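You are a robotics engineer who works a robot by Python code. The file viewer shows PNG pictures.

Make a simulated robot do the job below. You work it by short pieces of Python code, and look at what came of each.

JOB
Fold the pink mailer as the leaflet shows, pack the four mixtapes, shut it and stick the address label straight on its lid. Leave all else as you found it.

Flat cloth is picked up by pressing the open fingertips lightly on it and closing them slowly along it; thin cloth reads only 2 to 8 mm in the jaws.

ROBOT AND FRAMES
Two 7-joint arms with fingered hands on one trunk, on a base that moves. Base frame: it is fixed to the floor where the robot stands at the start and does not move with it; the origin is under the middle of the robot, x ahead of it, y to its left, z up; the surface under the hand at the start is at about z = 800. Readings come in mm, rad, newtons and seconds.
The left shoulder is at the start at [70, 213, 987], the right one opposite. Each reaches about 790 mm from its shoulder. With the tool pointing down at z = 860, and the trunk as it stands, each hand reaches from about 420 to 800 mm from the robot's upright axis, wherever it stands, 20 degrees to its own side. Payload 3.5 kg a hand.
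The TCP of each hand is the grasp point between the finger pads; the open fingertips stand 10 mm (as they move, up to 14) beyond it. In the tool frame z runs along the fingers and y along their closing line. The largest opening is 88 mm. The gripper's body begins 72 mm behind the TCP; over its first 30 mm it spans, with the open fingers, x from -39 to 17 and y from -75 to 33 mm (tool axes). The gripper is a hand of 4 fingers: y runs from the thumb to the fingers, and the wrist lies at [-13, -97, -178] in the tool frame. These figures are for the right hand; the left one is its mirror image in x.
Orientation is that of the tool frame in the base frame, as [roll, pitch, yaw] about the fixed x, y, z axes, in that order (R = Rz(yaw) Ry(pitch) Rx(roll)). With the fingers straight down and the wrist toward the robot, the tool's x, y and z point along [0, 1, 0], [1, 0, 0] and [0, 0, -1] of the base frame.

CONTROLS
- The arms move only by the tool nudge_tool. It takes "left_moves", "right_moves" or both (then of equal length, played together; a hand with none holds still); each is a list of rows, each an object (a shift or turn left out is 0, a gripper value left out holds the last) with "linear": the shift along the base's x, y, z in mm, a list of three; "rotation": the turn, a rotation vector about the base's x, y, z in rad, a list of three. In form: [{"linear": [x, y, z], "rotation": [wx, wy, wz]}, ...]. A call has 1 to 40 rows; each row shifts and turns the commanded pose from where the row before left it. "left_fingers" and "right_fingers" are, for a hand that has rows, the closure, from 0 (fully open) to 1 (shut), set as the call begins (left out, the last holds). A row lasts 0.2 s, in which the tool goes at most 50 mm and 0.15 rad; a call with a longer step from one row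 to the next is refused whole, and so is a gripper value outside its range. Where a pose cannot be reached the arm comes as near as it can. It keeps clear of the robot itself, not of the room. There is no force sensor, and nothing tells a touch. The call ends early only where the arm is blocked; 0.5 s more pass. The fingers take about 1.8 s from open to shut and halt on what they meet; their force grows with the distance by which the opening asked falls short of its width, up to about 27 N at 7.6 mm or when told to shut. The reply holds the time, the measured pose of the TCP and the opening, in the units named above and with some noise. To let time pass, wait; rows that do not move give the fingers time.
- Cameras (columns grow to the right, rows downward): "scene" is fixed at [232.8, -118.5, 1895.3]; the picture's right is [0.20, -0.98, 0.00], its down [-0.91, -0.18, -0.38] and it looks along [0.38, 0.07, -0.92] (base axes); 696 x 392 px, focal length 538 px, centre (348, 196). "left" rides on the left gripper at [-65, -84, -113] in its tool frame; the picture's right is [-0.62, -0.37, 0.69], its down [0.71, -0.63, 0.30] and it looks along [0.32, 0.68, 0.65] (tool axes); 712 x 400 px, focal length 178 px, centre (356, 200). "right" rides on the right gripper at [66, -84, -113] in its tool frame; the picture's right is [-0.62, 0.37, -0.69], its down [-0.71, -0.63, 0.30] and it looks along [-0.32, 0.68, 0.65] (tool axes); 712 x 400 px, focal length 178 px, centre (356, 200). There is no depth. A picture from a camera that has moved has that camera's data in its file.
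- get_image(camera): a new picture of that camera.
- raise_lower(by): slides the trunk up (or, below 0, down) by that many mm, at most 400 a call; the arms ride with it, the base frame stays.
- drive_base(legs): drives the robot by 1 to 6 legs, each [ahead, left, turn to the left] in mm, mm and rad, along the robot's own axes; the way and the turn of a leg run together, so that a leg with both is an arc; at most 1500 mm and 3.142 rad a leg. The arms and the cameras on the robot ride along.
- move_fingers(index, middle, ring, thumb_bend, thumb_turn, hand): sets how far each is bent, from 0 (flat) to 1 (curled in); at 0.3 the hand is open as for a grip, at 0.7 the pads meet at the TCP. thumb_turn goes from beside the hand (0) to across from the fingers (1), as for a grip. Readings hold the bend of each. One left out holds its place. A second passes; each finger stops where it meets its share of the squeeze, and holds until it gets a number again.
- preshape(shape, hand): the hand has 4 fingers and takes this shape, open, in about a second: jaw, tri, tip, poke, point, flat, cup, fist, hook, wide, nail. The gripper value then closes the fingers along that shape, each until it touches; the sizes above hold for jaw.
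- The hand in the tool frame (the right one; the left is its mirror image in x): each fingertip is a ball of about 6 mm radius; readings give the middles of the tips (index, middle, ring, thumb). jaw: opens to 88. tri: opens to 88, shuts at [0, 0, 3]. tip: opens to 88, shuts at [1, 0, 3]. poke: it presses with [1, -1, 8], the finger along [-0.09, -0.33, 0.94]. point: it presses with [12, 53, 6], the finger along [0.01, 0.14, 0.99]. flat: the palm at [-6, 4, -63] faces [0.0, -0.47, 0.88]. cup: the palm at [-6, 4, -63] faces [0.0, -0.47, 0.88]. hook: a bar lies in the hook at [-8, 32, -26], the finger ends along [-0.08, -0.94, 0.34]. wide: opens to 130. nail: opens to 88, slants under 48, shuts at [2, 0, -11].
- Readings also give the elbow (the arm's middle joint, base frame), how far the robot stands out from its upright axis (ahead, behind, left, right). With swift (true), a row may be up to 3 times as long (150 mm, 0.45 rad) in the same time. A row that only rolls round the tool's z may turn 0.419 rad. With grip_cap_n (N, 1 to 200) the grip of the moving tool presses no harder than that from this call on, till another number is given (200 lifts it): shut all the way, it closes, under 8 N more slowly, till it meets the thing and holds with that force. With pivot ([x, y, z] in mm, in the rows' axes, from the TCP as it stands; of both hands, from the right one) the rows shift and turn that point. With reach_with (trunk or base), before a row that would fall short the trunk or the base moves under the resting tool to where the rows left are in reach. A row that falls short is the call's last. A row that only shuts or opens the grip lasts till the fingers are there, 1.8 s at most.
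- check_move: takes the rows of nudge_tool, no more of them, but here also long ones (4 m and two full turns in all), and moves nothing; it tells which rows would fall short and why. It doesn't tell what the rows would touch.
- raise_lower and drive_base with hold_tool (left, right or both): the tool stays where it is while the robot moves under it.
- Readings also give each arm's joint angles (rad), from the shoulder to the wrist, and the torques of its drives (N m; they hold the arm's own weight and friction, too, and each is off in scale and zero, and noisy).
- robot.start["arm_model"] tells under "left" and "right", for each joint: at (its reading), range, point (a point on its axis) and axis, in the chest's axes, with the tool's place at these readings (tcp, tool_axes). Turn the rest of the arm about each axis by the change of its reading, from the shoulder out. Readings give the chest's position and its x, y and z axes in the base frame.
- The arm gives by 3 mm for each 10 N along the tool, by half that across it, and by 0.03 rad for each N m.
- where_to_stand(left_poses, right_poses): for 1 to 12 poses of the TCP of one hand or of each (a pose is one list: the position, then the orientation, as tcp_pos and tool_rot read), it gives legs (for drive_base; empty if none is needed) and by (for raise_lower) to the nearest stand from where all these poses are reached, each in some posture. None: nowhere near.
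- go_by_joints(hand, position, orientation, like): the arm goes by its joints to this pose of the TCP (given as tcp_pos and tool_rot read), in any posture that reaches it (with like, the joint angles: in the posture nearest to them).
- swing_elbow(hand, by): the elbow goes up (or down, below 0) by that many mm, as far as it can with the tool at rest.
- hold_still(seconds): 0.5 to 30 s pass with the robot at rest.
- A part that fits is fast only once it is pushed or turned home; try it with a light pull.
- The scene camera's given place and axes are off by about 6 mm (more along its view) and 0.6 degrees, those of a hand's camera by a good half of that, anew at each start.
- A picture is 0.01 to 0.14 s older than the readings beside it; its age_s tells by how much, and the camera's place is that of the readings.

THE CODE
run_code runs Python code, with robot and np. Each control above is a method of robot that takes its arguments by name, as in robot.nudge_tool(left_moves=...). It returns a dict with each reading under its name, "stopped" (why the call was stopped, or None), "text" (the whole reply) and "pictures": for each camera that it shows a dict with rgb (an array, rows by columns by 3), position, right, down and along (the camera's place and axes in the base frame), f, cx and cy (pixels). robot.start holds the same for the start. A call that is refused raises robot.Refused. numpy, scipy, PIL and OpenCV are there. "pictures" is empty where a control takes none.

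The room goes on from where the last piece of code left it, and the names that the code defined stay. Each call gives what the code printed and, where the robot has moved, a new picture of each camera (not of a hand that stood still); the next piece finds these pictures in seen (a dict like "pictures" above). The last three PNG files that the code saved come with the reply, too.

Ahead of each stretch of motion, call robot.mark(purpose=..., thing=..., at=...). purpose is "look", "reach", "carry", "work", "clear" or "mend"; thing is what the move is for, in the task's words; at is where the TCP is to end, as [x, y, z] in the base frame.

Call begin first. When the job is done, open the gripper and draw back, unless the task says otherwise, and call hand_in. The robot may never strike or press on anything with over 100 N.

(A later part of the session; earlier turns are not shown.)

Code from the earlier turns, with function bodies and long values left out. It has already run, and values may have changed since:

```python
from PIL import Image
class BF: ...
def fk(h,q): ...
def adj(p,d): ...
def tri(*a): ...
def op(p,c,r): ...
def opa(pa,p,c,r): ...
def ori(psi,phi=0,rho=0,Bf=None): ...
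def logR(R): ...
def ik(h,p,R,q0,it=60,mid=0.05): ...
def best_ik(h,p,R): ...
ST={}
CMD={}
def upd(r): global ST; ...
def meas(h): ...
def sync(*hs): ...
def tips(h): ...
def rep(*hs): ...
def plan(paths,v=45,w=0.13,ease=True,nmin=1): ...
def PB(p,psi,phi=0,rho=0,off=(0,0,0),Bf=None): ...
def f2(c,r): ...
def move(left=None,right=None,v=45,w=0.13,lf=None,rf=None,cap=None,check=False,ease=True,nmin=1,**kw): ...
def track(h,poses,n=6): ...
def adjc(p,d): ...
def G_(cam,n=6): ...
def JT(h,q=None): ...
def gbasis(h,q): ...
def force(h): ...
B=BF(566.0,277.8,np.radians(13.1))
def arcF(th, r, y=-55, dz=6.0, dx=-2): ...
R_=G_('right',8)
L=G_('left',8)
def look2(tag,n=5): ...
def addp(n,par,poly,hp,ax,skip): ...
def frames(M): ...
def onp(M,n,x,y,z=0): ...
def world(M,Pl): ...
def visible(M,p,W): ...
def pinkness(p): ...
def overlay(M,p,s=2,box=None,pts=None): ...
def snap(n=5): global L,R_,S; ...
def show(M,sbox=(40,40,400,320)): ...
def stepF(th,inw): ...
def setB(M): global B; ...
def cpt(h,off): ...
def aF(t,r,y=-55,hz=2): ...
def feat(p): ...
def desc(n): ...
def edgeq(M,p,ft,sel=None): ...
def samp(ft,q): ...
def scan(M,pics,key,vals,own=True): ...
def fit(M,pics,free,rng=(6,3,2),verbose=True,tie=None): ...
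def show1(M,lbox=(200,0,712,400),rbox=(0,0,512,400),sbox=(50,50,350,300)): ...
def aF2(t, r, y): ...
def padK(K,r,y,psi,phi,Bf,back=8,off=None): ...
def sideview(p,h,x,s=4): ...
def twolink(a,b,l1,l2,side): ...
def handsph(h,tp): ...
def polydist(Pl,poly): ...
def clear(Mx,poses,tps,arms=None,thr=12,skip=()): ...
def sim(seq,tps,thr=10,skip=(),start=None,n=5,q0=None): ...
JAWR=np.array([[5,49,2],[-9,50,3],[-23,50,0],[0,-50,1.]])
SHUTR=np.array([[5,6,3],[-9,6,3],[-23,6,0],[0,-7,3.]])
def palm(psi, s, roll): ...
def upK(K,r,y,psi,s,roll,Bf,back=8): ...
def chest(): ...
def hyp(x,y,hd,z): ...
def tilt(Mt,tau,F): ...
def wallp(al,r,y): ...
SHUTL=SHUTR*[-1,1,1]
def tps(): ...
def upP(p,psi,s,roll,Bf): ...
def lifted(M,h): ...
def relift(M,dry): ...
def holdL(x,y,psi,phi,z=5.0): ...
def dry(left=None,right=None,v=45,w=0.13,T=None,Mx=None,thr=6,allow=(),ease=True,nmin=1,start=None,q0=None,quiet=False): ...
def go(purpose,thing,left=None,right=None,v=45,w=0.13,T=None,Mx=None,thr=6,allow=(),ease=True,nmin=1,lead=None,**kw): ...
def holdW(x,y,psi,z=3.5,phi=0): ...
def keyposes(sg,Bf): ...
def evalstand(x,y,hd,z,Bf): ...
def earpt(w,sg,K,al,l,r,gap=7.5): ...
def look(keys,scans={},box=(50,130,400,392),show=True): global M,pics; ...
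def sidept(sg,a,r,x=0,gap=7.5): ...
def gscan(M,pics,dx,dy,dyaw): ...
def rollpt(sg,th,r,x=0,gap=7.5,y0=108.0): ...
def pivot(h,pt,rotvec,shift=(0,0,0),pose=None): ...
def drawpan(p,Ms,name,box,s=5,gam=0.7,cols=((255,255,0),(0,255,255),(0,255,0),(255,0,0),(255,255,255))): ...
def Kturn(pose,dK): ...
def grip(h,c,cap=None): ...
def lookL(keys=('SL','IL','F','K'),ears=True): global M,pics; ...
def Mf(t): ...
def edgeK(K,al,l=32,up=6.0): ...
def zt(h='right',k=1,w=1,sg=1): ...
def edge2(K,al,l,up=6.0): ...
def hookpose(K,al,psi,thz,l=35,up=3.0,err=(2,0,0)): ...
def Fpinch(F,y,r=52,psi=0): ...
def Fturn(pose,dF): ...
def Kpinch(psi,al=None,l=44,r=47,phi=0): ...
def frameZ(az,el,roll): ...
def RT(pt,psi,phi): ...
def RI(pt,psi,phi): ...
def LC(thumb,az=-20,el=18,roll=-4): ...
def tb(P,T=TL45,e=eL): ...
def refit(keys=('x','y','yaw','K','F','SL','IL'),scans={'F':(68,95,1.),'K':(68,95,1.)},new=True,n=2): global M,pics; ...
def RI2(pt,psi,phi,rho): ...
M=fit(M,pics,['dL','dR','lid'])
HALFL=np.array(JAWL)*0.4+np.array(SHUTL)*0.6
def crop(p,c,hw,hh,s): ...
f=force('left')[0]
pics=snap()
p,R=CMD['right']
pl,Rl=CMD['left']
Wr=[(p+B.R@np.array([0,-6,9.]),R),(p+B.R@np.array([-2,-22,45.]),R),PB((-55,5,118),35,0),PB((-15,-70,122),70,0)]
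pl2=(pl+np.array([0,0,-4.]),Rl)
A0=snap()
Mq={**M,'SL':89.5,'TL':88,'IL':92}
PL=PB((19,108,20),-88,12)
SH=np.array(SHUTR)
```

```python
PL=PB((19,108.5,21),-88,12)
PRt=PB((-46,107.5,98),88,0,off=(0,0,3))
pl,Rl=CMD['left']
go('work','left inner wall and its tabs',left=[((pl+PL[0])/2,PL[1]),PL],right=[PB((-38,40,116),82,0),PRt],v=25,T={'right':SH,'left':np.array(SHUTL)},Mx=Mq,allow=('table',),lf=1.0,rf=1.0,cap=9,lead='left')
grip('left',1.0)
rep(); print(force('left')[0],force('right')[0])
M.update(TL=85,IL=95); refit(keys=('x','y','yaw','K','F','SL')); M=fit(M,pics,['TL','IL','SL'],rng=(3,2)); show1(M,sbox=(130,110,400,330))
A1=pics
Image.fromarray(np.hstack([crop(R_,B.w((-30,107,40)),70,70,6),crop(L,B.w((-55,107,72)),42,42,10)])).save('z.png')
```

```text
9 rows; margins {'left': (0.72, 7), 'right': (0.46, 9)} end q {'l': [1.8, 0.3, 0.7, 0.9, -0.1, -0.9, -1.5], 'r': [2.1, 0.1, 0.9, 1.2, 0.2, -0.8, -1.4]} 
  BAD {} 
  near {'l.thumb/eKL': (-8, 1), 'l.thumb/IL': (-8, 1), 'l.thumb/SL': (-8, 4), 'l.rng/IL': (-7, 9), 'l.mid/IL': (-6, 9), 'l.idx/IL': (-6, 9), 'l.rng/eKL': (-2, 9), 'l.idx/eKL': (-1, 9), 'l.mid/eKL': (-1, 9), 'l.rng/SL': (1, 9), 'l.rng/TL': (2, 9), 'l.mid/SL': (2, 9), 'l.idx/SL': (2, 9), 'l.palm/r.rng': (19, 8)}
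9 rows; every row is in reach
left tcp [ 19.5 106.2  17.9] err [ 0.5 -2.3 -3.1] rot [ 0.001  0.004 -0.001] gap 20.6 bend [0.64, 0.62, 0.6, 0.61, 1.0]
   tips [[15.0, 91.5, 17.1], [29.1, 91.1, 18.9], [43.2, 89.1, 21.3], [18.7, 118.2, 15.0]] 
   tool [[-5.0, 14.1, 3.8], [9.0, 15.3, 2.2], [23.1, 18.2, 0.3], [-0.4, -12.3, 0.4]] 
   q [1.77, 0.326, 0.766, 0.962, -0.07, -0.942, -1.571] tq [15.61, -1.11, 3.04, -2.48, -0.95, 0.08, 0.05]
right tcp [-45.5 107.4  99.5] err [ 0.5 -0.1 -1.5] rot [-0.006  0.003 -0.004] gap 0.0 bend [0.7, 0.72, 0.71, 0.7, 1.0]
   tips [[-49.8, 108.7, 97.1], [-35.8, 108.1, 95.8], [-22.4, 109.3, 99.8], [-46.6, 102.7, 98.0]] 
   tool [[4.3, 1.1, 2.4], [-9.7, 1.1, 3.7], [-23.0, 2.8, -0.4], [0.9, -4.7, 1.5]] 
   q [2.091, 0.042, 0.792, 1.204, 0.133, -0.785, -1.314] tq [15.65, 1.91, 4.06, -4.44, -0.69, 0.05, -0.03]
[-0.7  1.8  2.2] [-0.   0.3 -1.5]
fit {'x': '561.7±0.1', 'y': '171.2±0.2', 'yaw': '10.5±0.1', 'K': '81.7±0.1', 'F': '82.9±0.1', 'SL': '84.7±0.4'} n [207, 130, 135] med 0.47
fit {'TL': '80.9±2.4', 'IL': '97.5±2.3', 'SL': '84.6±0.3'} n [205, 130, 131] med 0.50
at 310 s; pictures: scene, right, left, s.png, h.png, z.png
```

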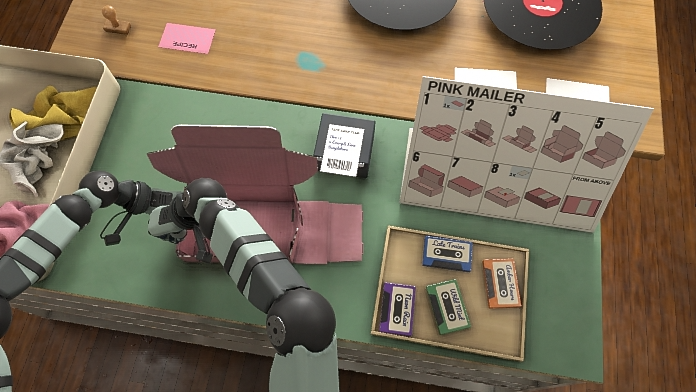

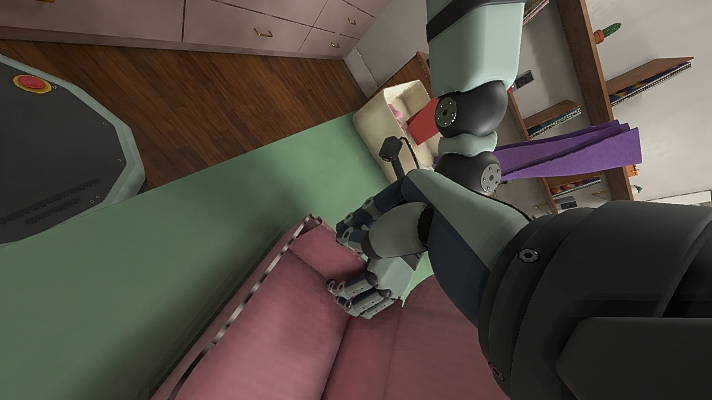

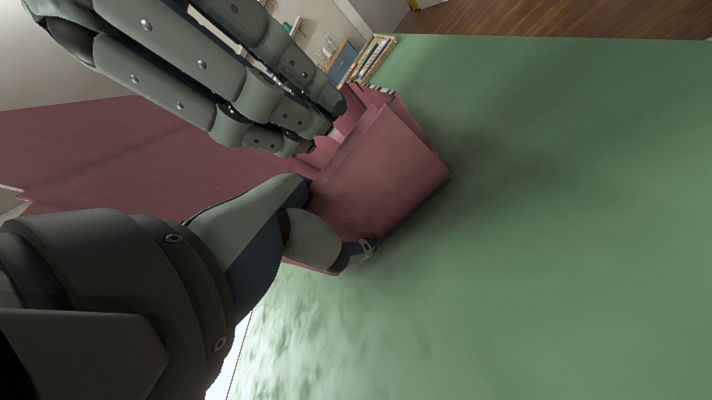

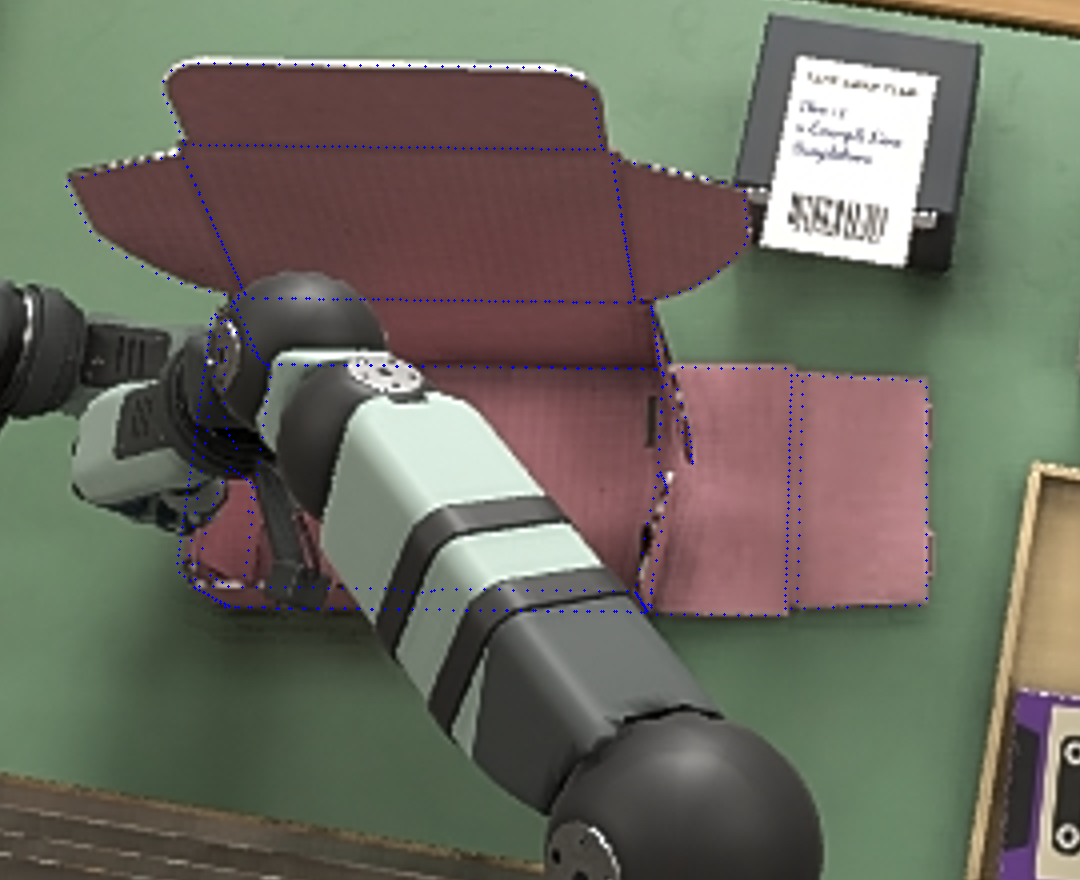

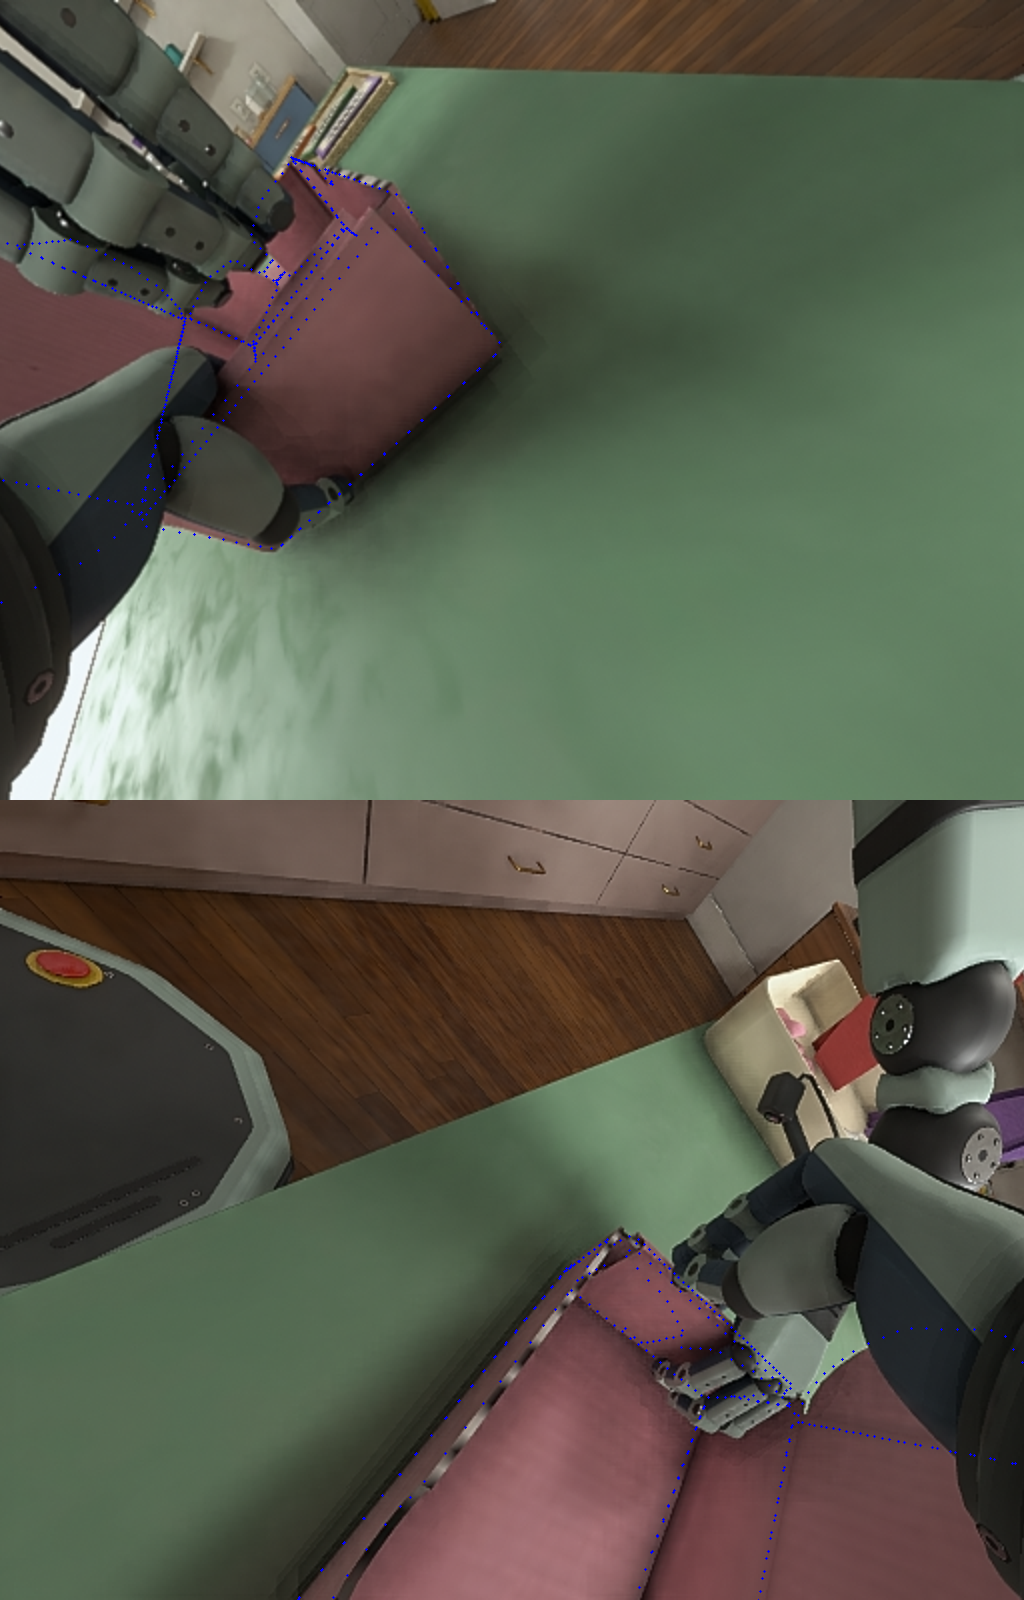

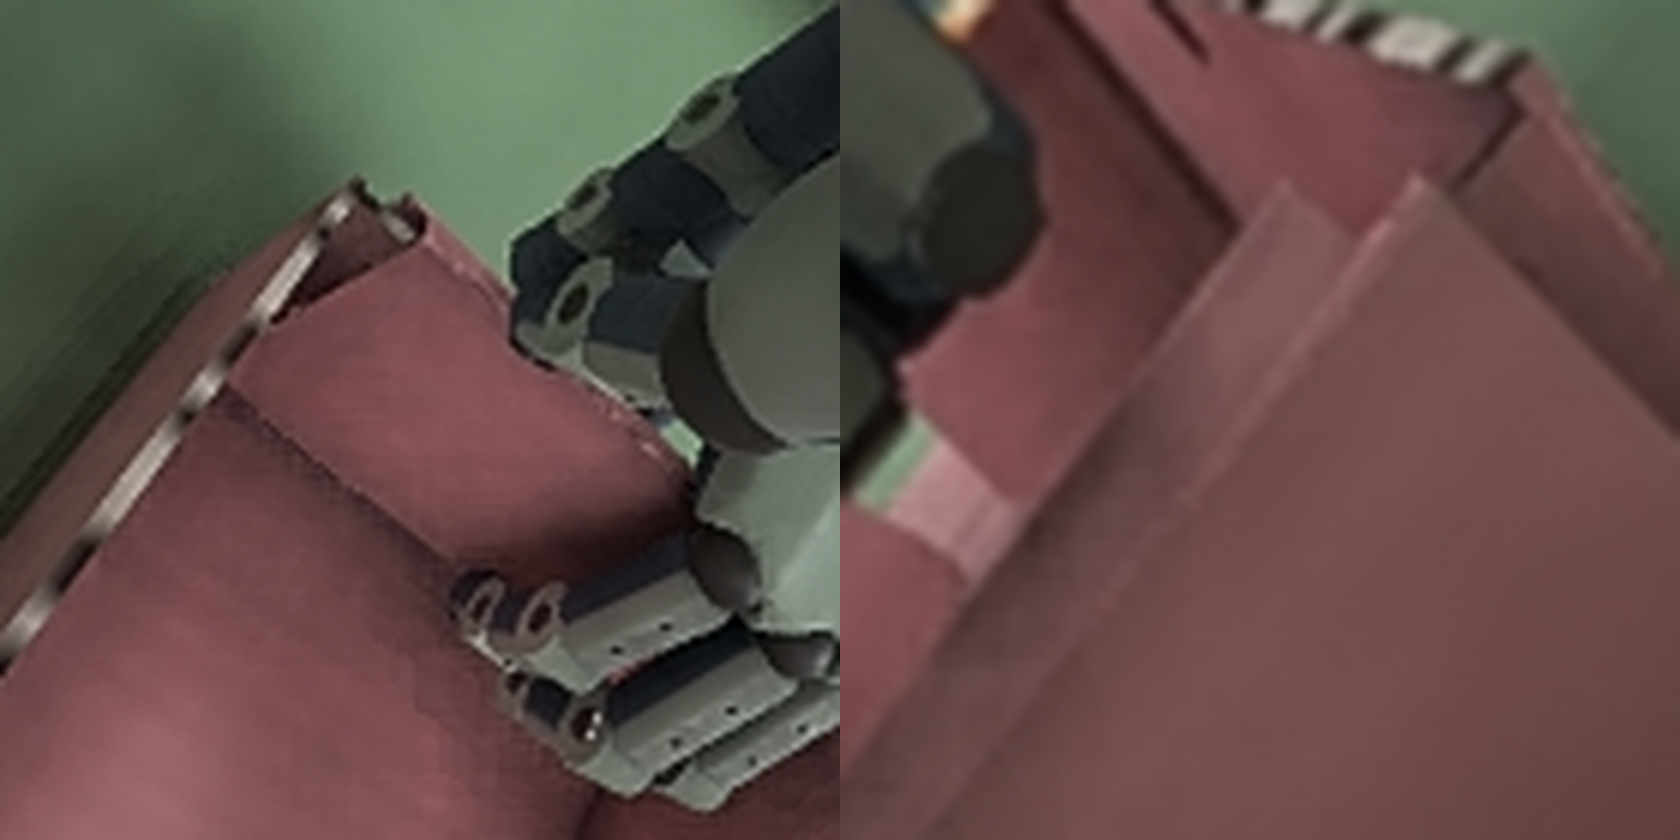

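```python
robot.mark(purpose='work',thing='left inner wall and its tabs',at=[round(float(a),1) for a in CMD['left'][0]])
grip('left',1.0,22)
rep('left'); print(force('left')[0])
M.update(SL=89); refit(keys=('x','y','yaw','K','F')); 
A2=pics
Image.fromarray(np.hstack([crop(R_,B.w((-30,107,40)),70,70,6),crop(L,B.w((-55,107,72)),42,42,10)])).save('z.png')
```

```text
left tcp [ 14.9 107.4  17.7] err [ 0.5 -2.2 -3.3] rot [ 0.002  0.006 -0.001] gap 14.7 bend [0.67, 0.66, 0.64, 0.64, 1.0]
   tips [[10.0, 97.3, 18.1], [24.6, 95.6, 17.8], [38.3, 94.4, 21.5], [14.2, 115.4, 15.4]] 
   tool [[-5.4, 9.7, 1.7], [9.1, 12.0, 2.4], [22.7, 14.6, -0.9], [-0.3, -8.3, 0.6]] 
   q [1.77, 0.326, 0.764, 0.962, -0.07, -0.942, -1.571] tq [16.14, -1.81, 2.98, -2.59, -0.94, 0.05, 0.04]
[-0.6  2.2  1.9]
fit {'x': '561.0±0.1', 'y': '166.4±0.2', 'yaw': '10.2±0.1', 'K': '81.4±0.1', 'F': '84.2±0.2'} n [188, 110, 98] med 0.46
at 311 s; pictures: scene, left, z.png
```

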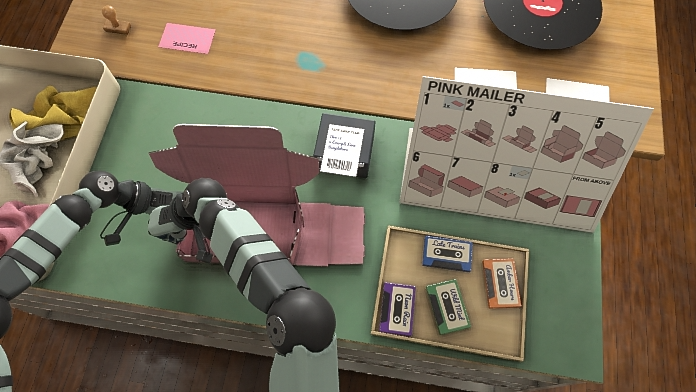

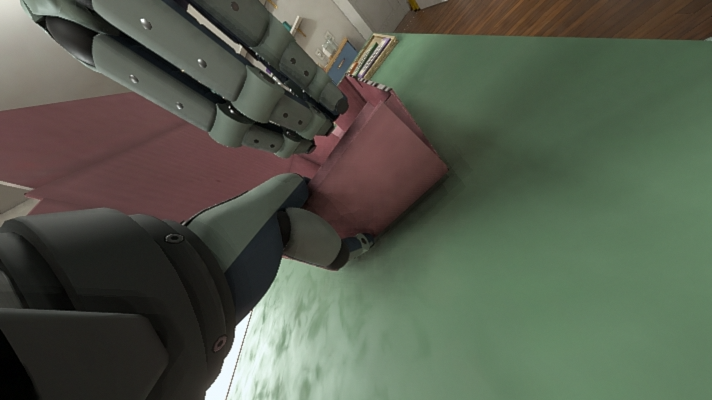

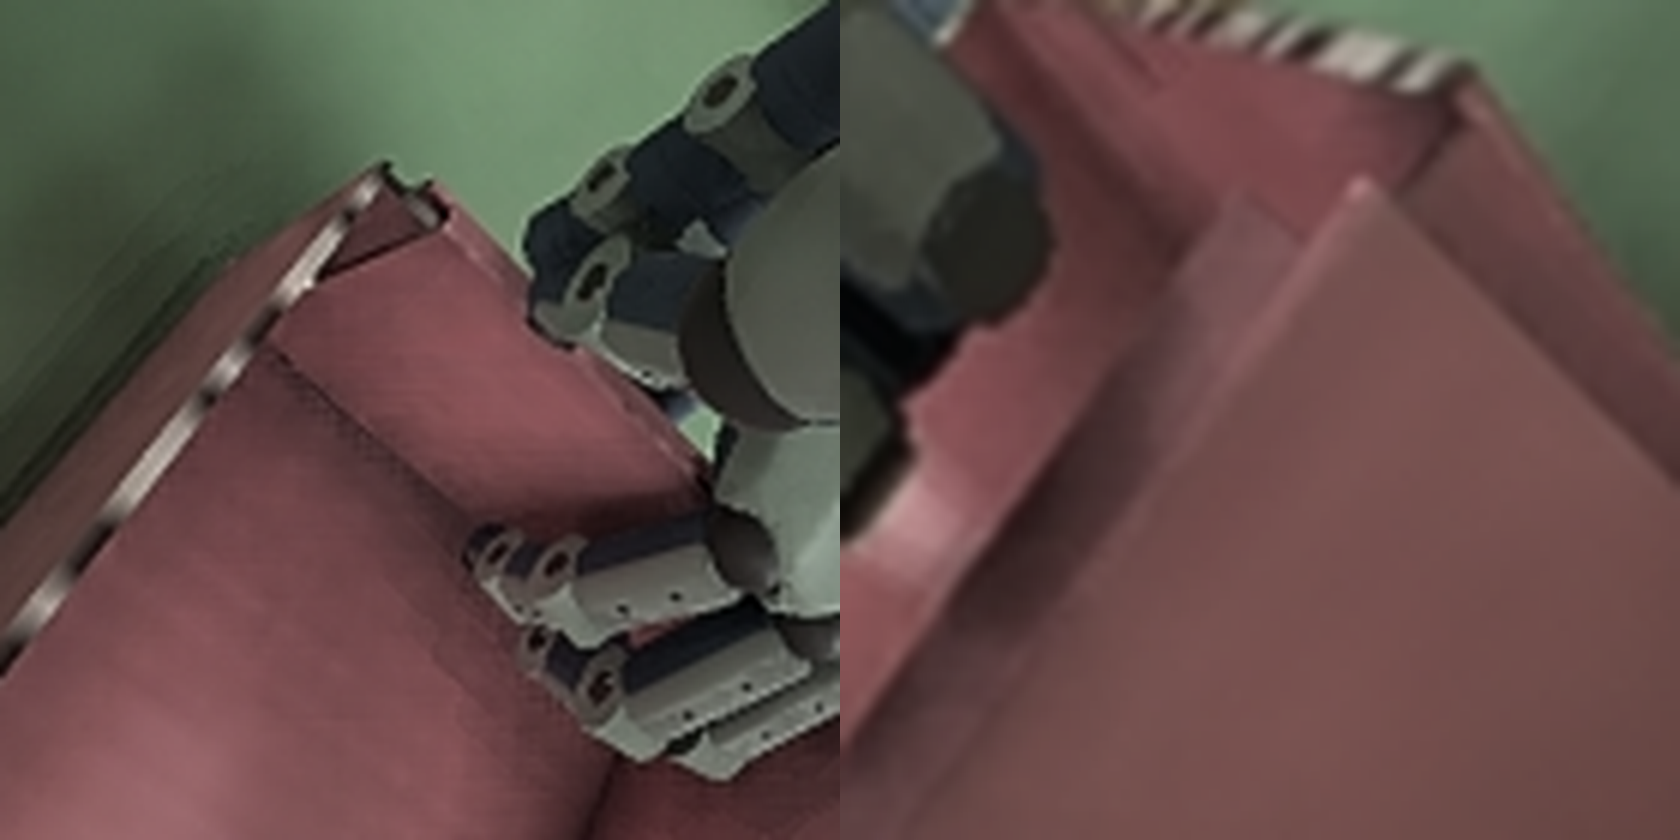

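```python
p,R=CMD['left']; axis=R@np.array([1.,0,0])
pd=pivot('left',tips('left')[3],-axis*np.radians(8),shift=(0,0,0.5))
T0=np.array(ST['left_fingertips']); print(tb(CMD['left'],T0,np.zeros(3)),tb(pd,T0,np.zeros(3)))
go('work','left inner wall and its tabs',left=[pd],w=0.04,Mx=Mq,allow=('table',),cap=200)
rep('left'); print(force('left')[0])
refit(keys=('x','y','yaw','K','F')); 
A3=pics
Image.fromarray(np.hstack([crop(R_,B.w((-30,107,40)),70,70,6),crop(L,B.w((-55,107,72)),42,42,10)])).save('z.png')
```

```text
[[11.0, 104.0, 21.0], [25.0, 103.0, 21.0], [39.0, 101.0, 25.0], [15.0, 122.0, 19.0]] [[11.0, 105.0, 24.0], [25.0, 103.0, 24.0], [39.0, 103.0, 28.0], [15.0, 123.0, 19.0]]
4 rows; margins {'left': (0.75, 1)} end q {'l': [1.7, 0.4, 0.8, 0.9, -0.2, -1.0, -1.6]} 
  BAD {} 
  near {'l.thumb/SL': (-3, 1), 'l.idx/IL': (-3, 1), 'l.mid/IL': (-2, 4), 'l.rng/IL': (-1, 4), 'l.rng/TL': (-1, 4), 'l.idx/TL': (-1, 4), 'l.thumb/eKL': (1, 1), 'l.idx/eKL': (1, 3), 'l.mid/TL': (1, 4), 'l.mid/eKL': (3, 4), 'l.palm/r.rng': (19, 1)}
4 rows; every row is in reach
left tcp [ 18.  112.5  19.2] err [ 2.6 -2.5 -3.1] rot [ 0.003 -0.001 -0.002] gap 8.0 bend [0.68, 0.69, 0.69, 0.66, 1.0]
   tips [[13.9, 102.8, 19.7], [27.6, 104.1, 20.6], [40.8, 105.7, 22.9], [15.7, 119.1, 16.3]] 
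   tool [[-4.6, 9.1, 2.8], [9.1, 8.9, 1.7], [22.4, 8.8, -0.7], [-2.0, -7.3, 0.4]] 
   q [1.688, 0.389, 0.855, 0.939, -0.154, -0.969, -1.578] tq [15.55, -0.99, 3.3, -2.25, -1.02, 0.11, 0.06]
[-0.8  1.7  2. ]
fit {'x': '562.6±0.3', 'y': '172.4±0.2', 'yaw': '8.6±0.1', 'K': '70.5±0.3', 'F': '82.4±0.3'} n [84, 66, 55] med 0.56
at 315 s; pictures: scene, left, z.png
```

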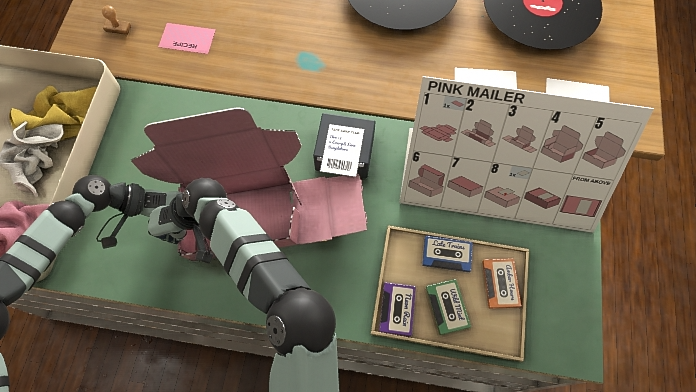

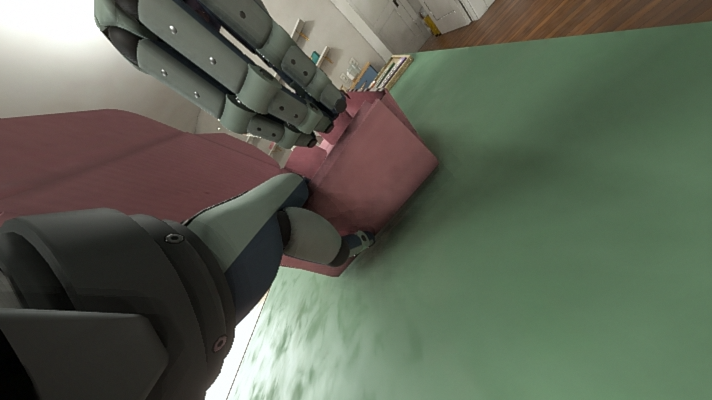

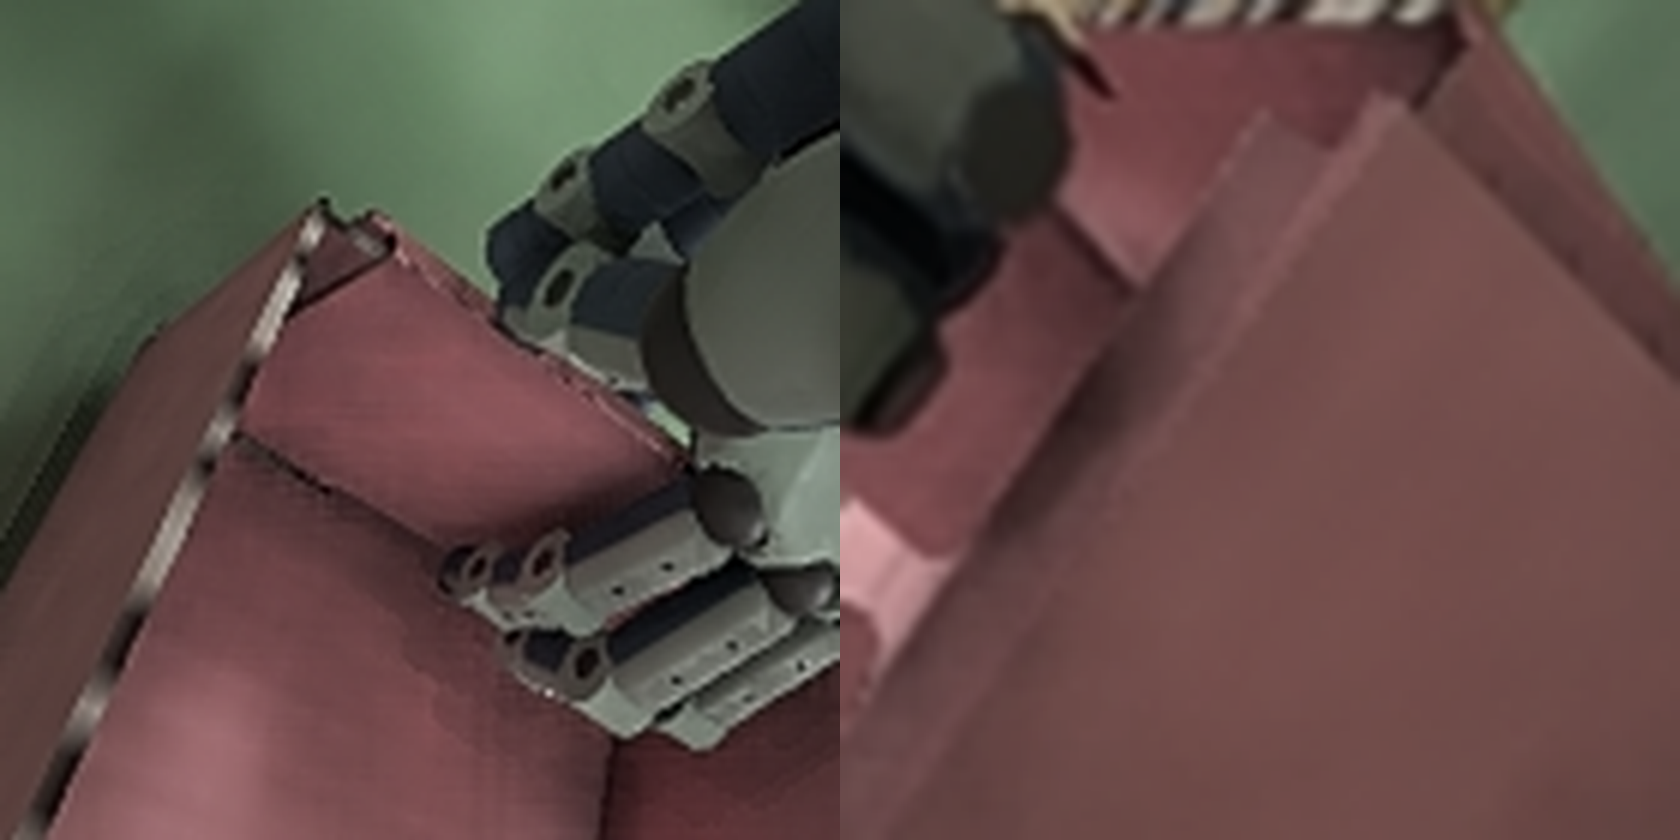

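```python
M0=dict(M); best=None
FT=[feat(p) for p in pics]
def score(Mv,pics=None,FT=FT,sel=None):
    sc=0
    for p,ft in zip(pics or globals()['pics'],FT):
        vis,u,nn=edgeq(Mv,p,ft,sel) if sel is not None else edgeq(Mv,p,ft); a=samp(ft,u[vis]-2*nn[vis]); b=samp(ft,u[vis]+2*nn[vis]); sc+=(np.minimum(np.linalg.norm(a-b,axis=1),0.8)*(a[:,0]>0.25)).sum()
    return sc
for rx in (-6,-8,-10):
  for yaw in (10,13,16):
    for K in (78,82):
        Mv={**M,'rx':rx,'yaw':yaw,'K':K,'F':83,'z':802+110*np.sin(np.radians(-rx)),'x':561+(yaw-10)*1.9,'y':172,'SL':89,'TL':85,'IL':95}
        Mv=fit(Mv,pics,['x','y','yaw','rx','ry','z','K'],rng=(8,5,3),verbose=False); s=score(Mv)
        if best is None or s>best[0]: best=(s,Mv)
M=fit(best[1],pics,['x','y','yaw','rx','ry','z','K','F','SL'],rng=(3,2)); setB(M); show1(M,sbox=(110,90,400,330))
```

```text
fit {'x': '575.6±0.1', 'y': '172.0±0.2', 'yaw': '17.8±0.1', 'rx': '-8.0±0.1', 'ry': '-0.1±0.1', 'z': '823.8±0.2', 'K': '82.0±0.1', 'F': '84.8±0.2', 'SL': '87.0±0.3'} n [235, 184, 149] med 0.43
at 315 s; pictures: s.png, h.png
```

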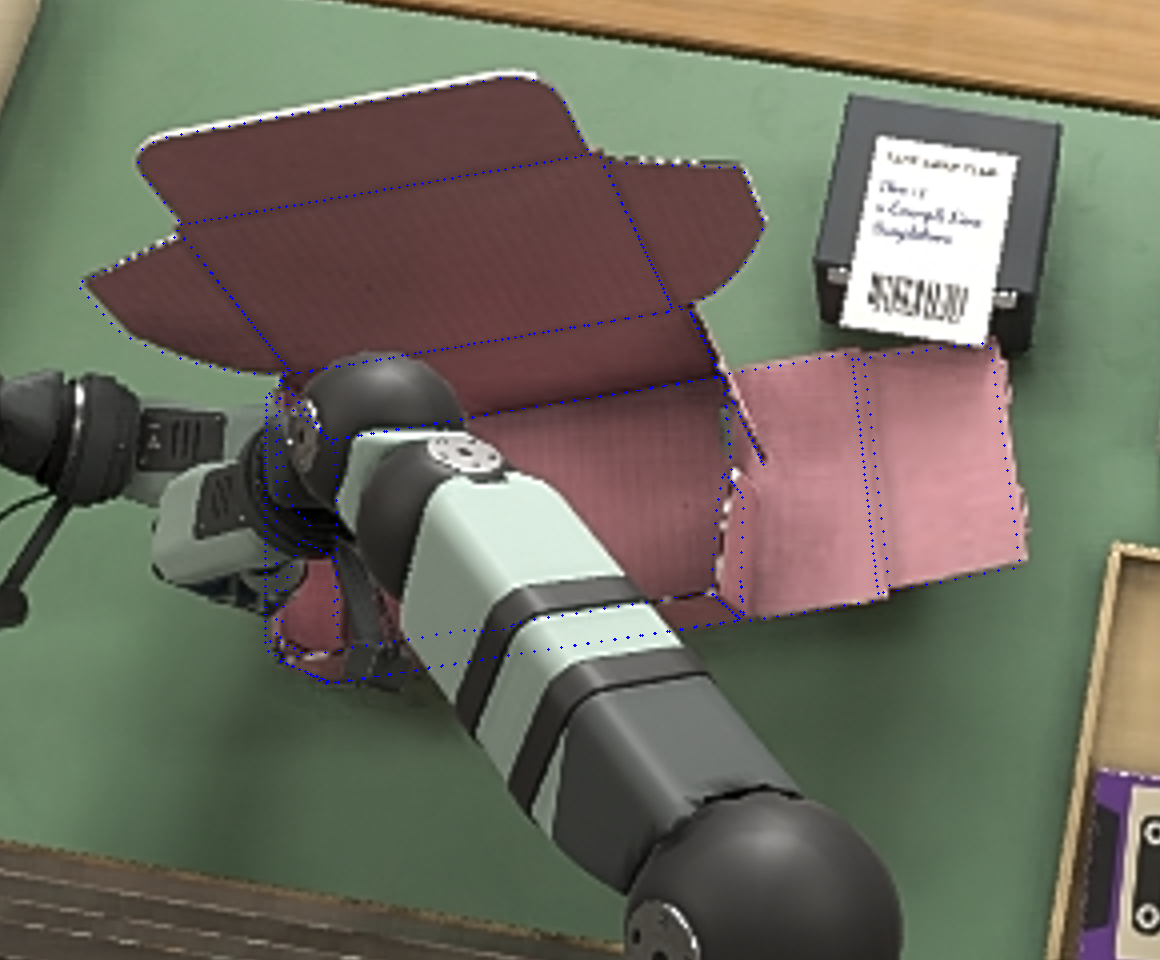

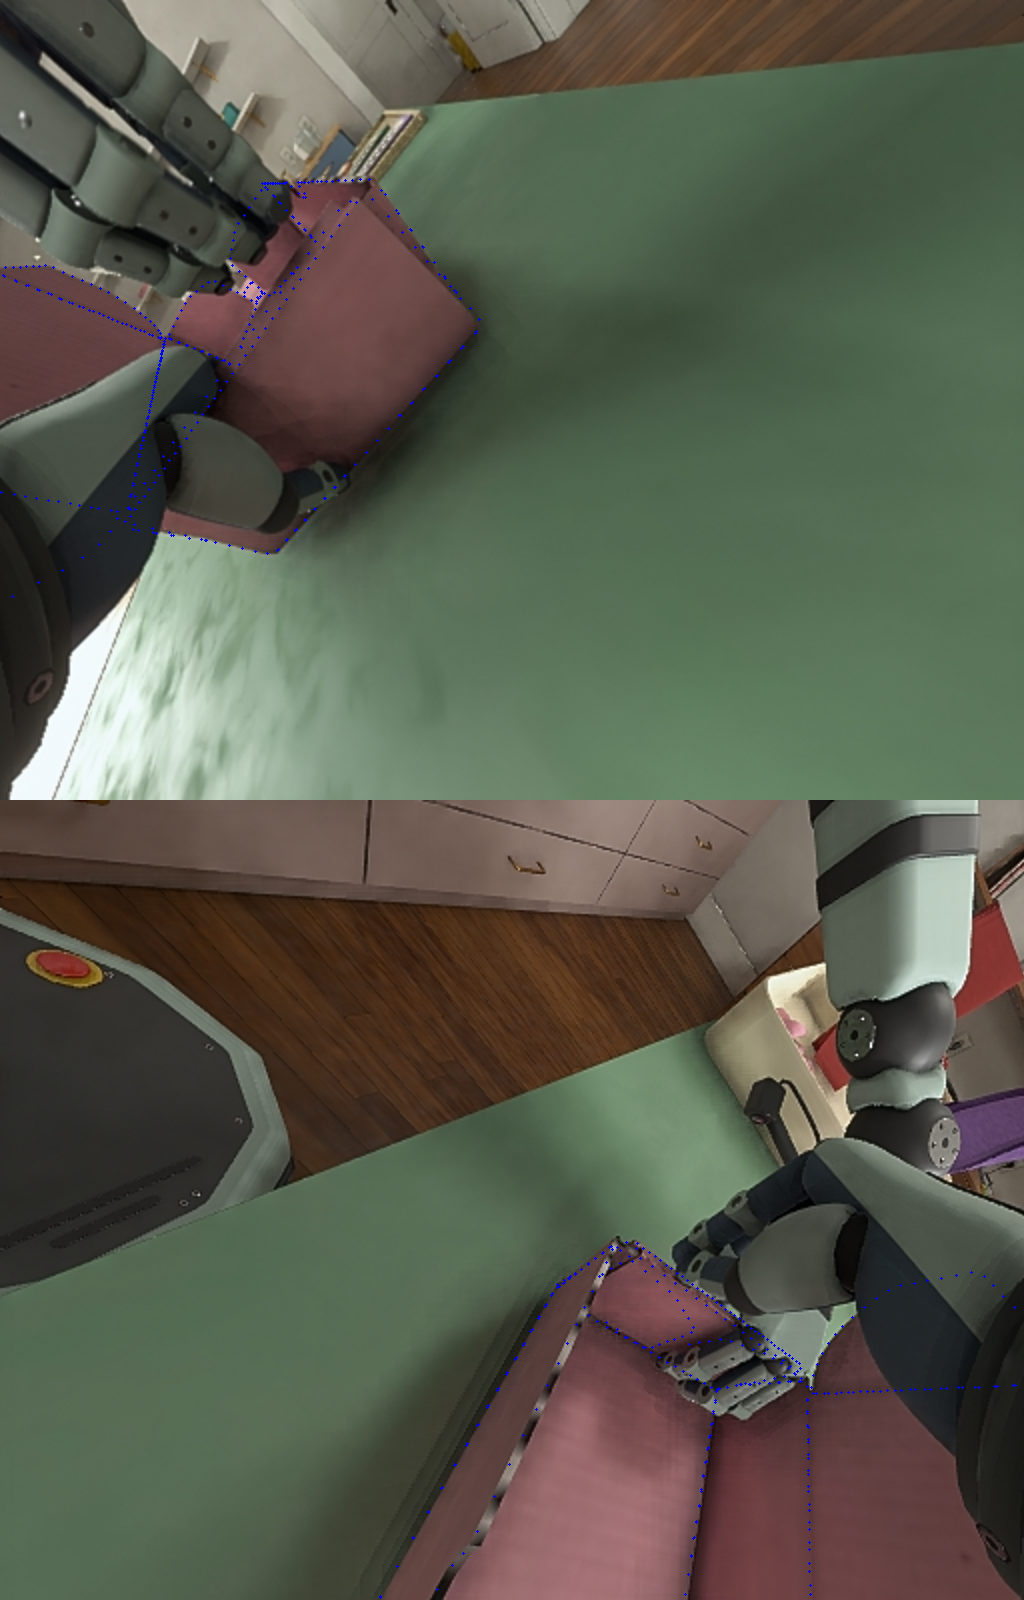

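```python
def boxpose(Mx):
    T=frames(Mx)['base']; return T[1],T[0]
def carry(h,Ma,Mb,pose=None):
    (pa,Ra),(pb,Rb)=boxpose(Ma),boxpose(Mb); p,R=pose or CMD[h]; Q=Rb@Ra.T
    return pb+Q@(p-pa),Q@R
Mt={**M,'x':550,'y':170,'yaw':9.5,'rx':0,'ry':0,'z':802.5}
Mh={**M,'x':566,'y':171,'yaw':14,'rx':-3,'ry':0,'z':812}
Wl=[carry('left',M,Mh),carry('left',M,Mt)]
Bt=BF(Mt['x'],Mt['y'],np.radians(Mt['yaw']))
PRt=PB((-46,108,96),88,0,off=(0,0,3),Bf=Bt); p,R=CMD['right']
go('mend','pink mailer',left=Wl,right=[((p+PRt[0])/2+[0,0,3],R),PRt],v=6,w=0.05,Mx=Mt,allow=('table',),lead='left')
M=Mt; refit(keys=('x','y','yaw','rx','ry','z','K','F','SL')); show1(M,sbox=(110,90,400,330)); rep(); print(force('left')[0])
```

```text
5 rows; margins {'left': (0.68, 5), 'right': (0.45, 1)} end q {'l': [1.7, 0.3, 0.7, 0.8, -0.2, -1.1, -1.6], 'r': [2.1, 0.1, 0.8, 1.3, 0.2, -0.7, -1.3]} 
  BAD {} 
  near {'l.rng/IL': (-6, 1), 'l.idx/IL': (-5, 5), 'l.thumb/SL': (-4, 1), 'l.mid/IL': (-4, 1), 'l.rng/eKL': (-1, 1), 'l.rng/TL': (-1, 1), 'l.idx/eKL': (-1, 5), 'l.thumb/eKL': (0, 1), 'l.mid/eKL': (0, 1), 'l.idx/TL': (1, 1), 'l.rng/SL': (2, 1), 'l.mid/TL': (2, 1), 'l.idx/SL': (3, 5), 'l.palm/TL': (3, 5), 'l.palm/IL': (3, 5), 'l.palm/r.rng': (17, 5)}
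5 rows; every row is in reach
fit {'x': '551.2±0.1', 'y': '169.8±0.2', 'yaw': '10.7±0.1', 'rx': '-0.1±0.1', 'ry': '-0.5±0.1', 'z': '802.8±0.2', 'K': '81.7±0.1', 'F': '86.5±0.2', 'SL': '87.0±0.3'} n [226, 170, 146] med 0.47
left tcp [ 17.  108.8  13.5] err [ 1.  -1.5 -2.9] rot [ 0.001  0.002 -0.002] gap 7.1 bend [0.68, 0.69, 0.7, 0.67, 1.0]
   tips [[11.5, 99.8, 12.7], [25.2, 99.7, 12.8], [39.1, 98.9, 16.3], [16.5, 115.9, 11.2]] 
   tool [[-4.6, 9.1, 2.8], [9.1, 8.0, 2.3], [22.9, 8.2, -1.5], [-1.1, -7.3, 0.8]] 
   q [1.716, 0.276, 0.752, 0.833, -0.126, -1.115, -1.614] tq [15.8, -0.71, 2.56, -2.41, -0.81, 0.15, 0.05]
right tcp [-43.6 109.9  97.9] err [ 1.3  0.5 -1.1] rot [-0.001  0.006  0.001] gap 0.0 bend [0.71, 0.71, 0.71, 0.7, 1.0]
   tips [[-48.7, 109.7, 95.7], [-34.7, 111.3, 94.5], [-20.4, 111.4, 98.2], [-41.8, 105.6, 95.9]] 
   tool [[5.1, -0.5, 2.2], [-8.8, 1.9, 3.3], [-23.0, 2.8, -0.4], [-2.0, -4.2, 2.0]] 
   q [2.096, 0.049, 0.801, 1.243, 0.14, -0.74, -1.288] tq [16.07, 2.3, 3.95, -4.22, -0.79, 0.06, -0.06]
[-0.8  1.6  2.6]
at 317 s; pictures: scene, right, left, s.png, h.png
```

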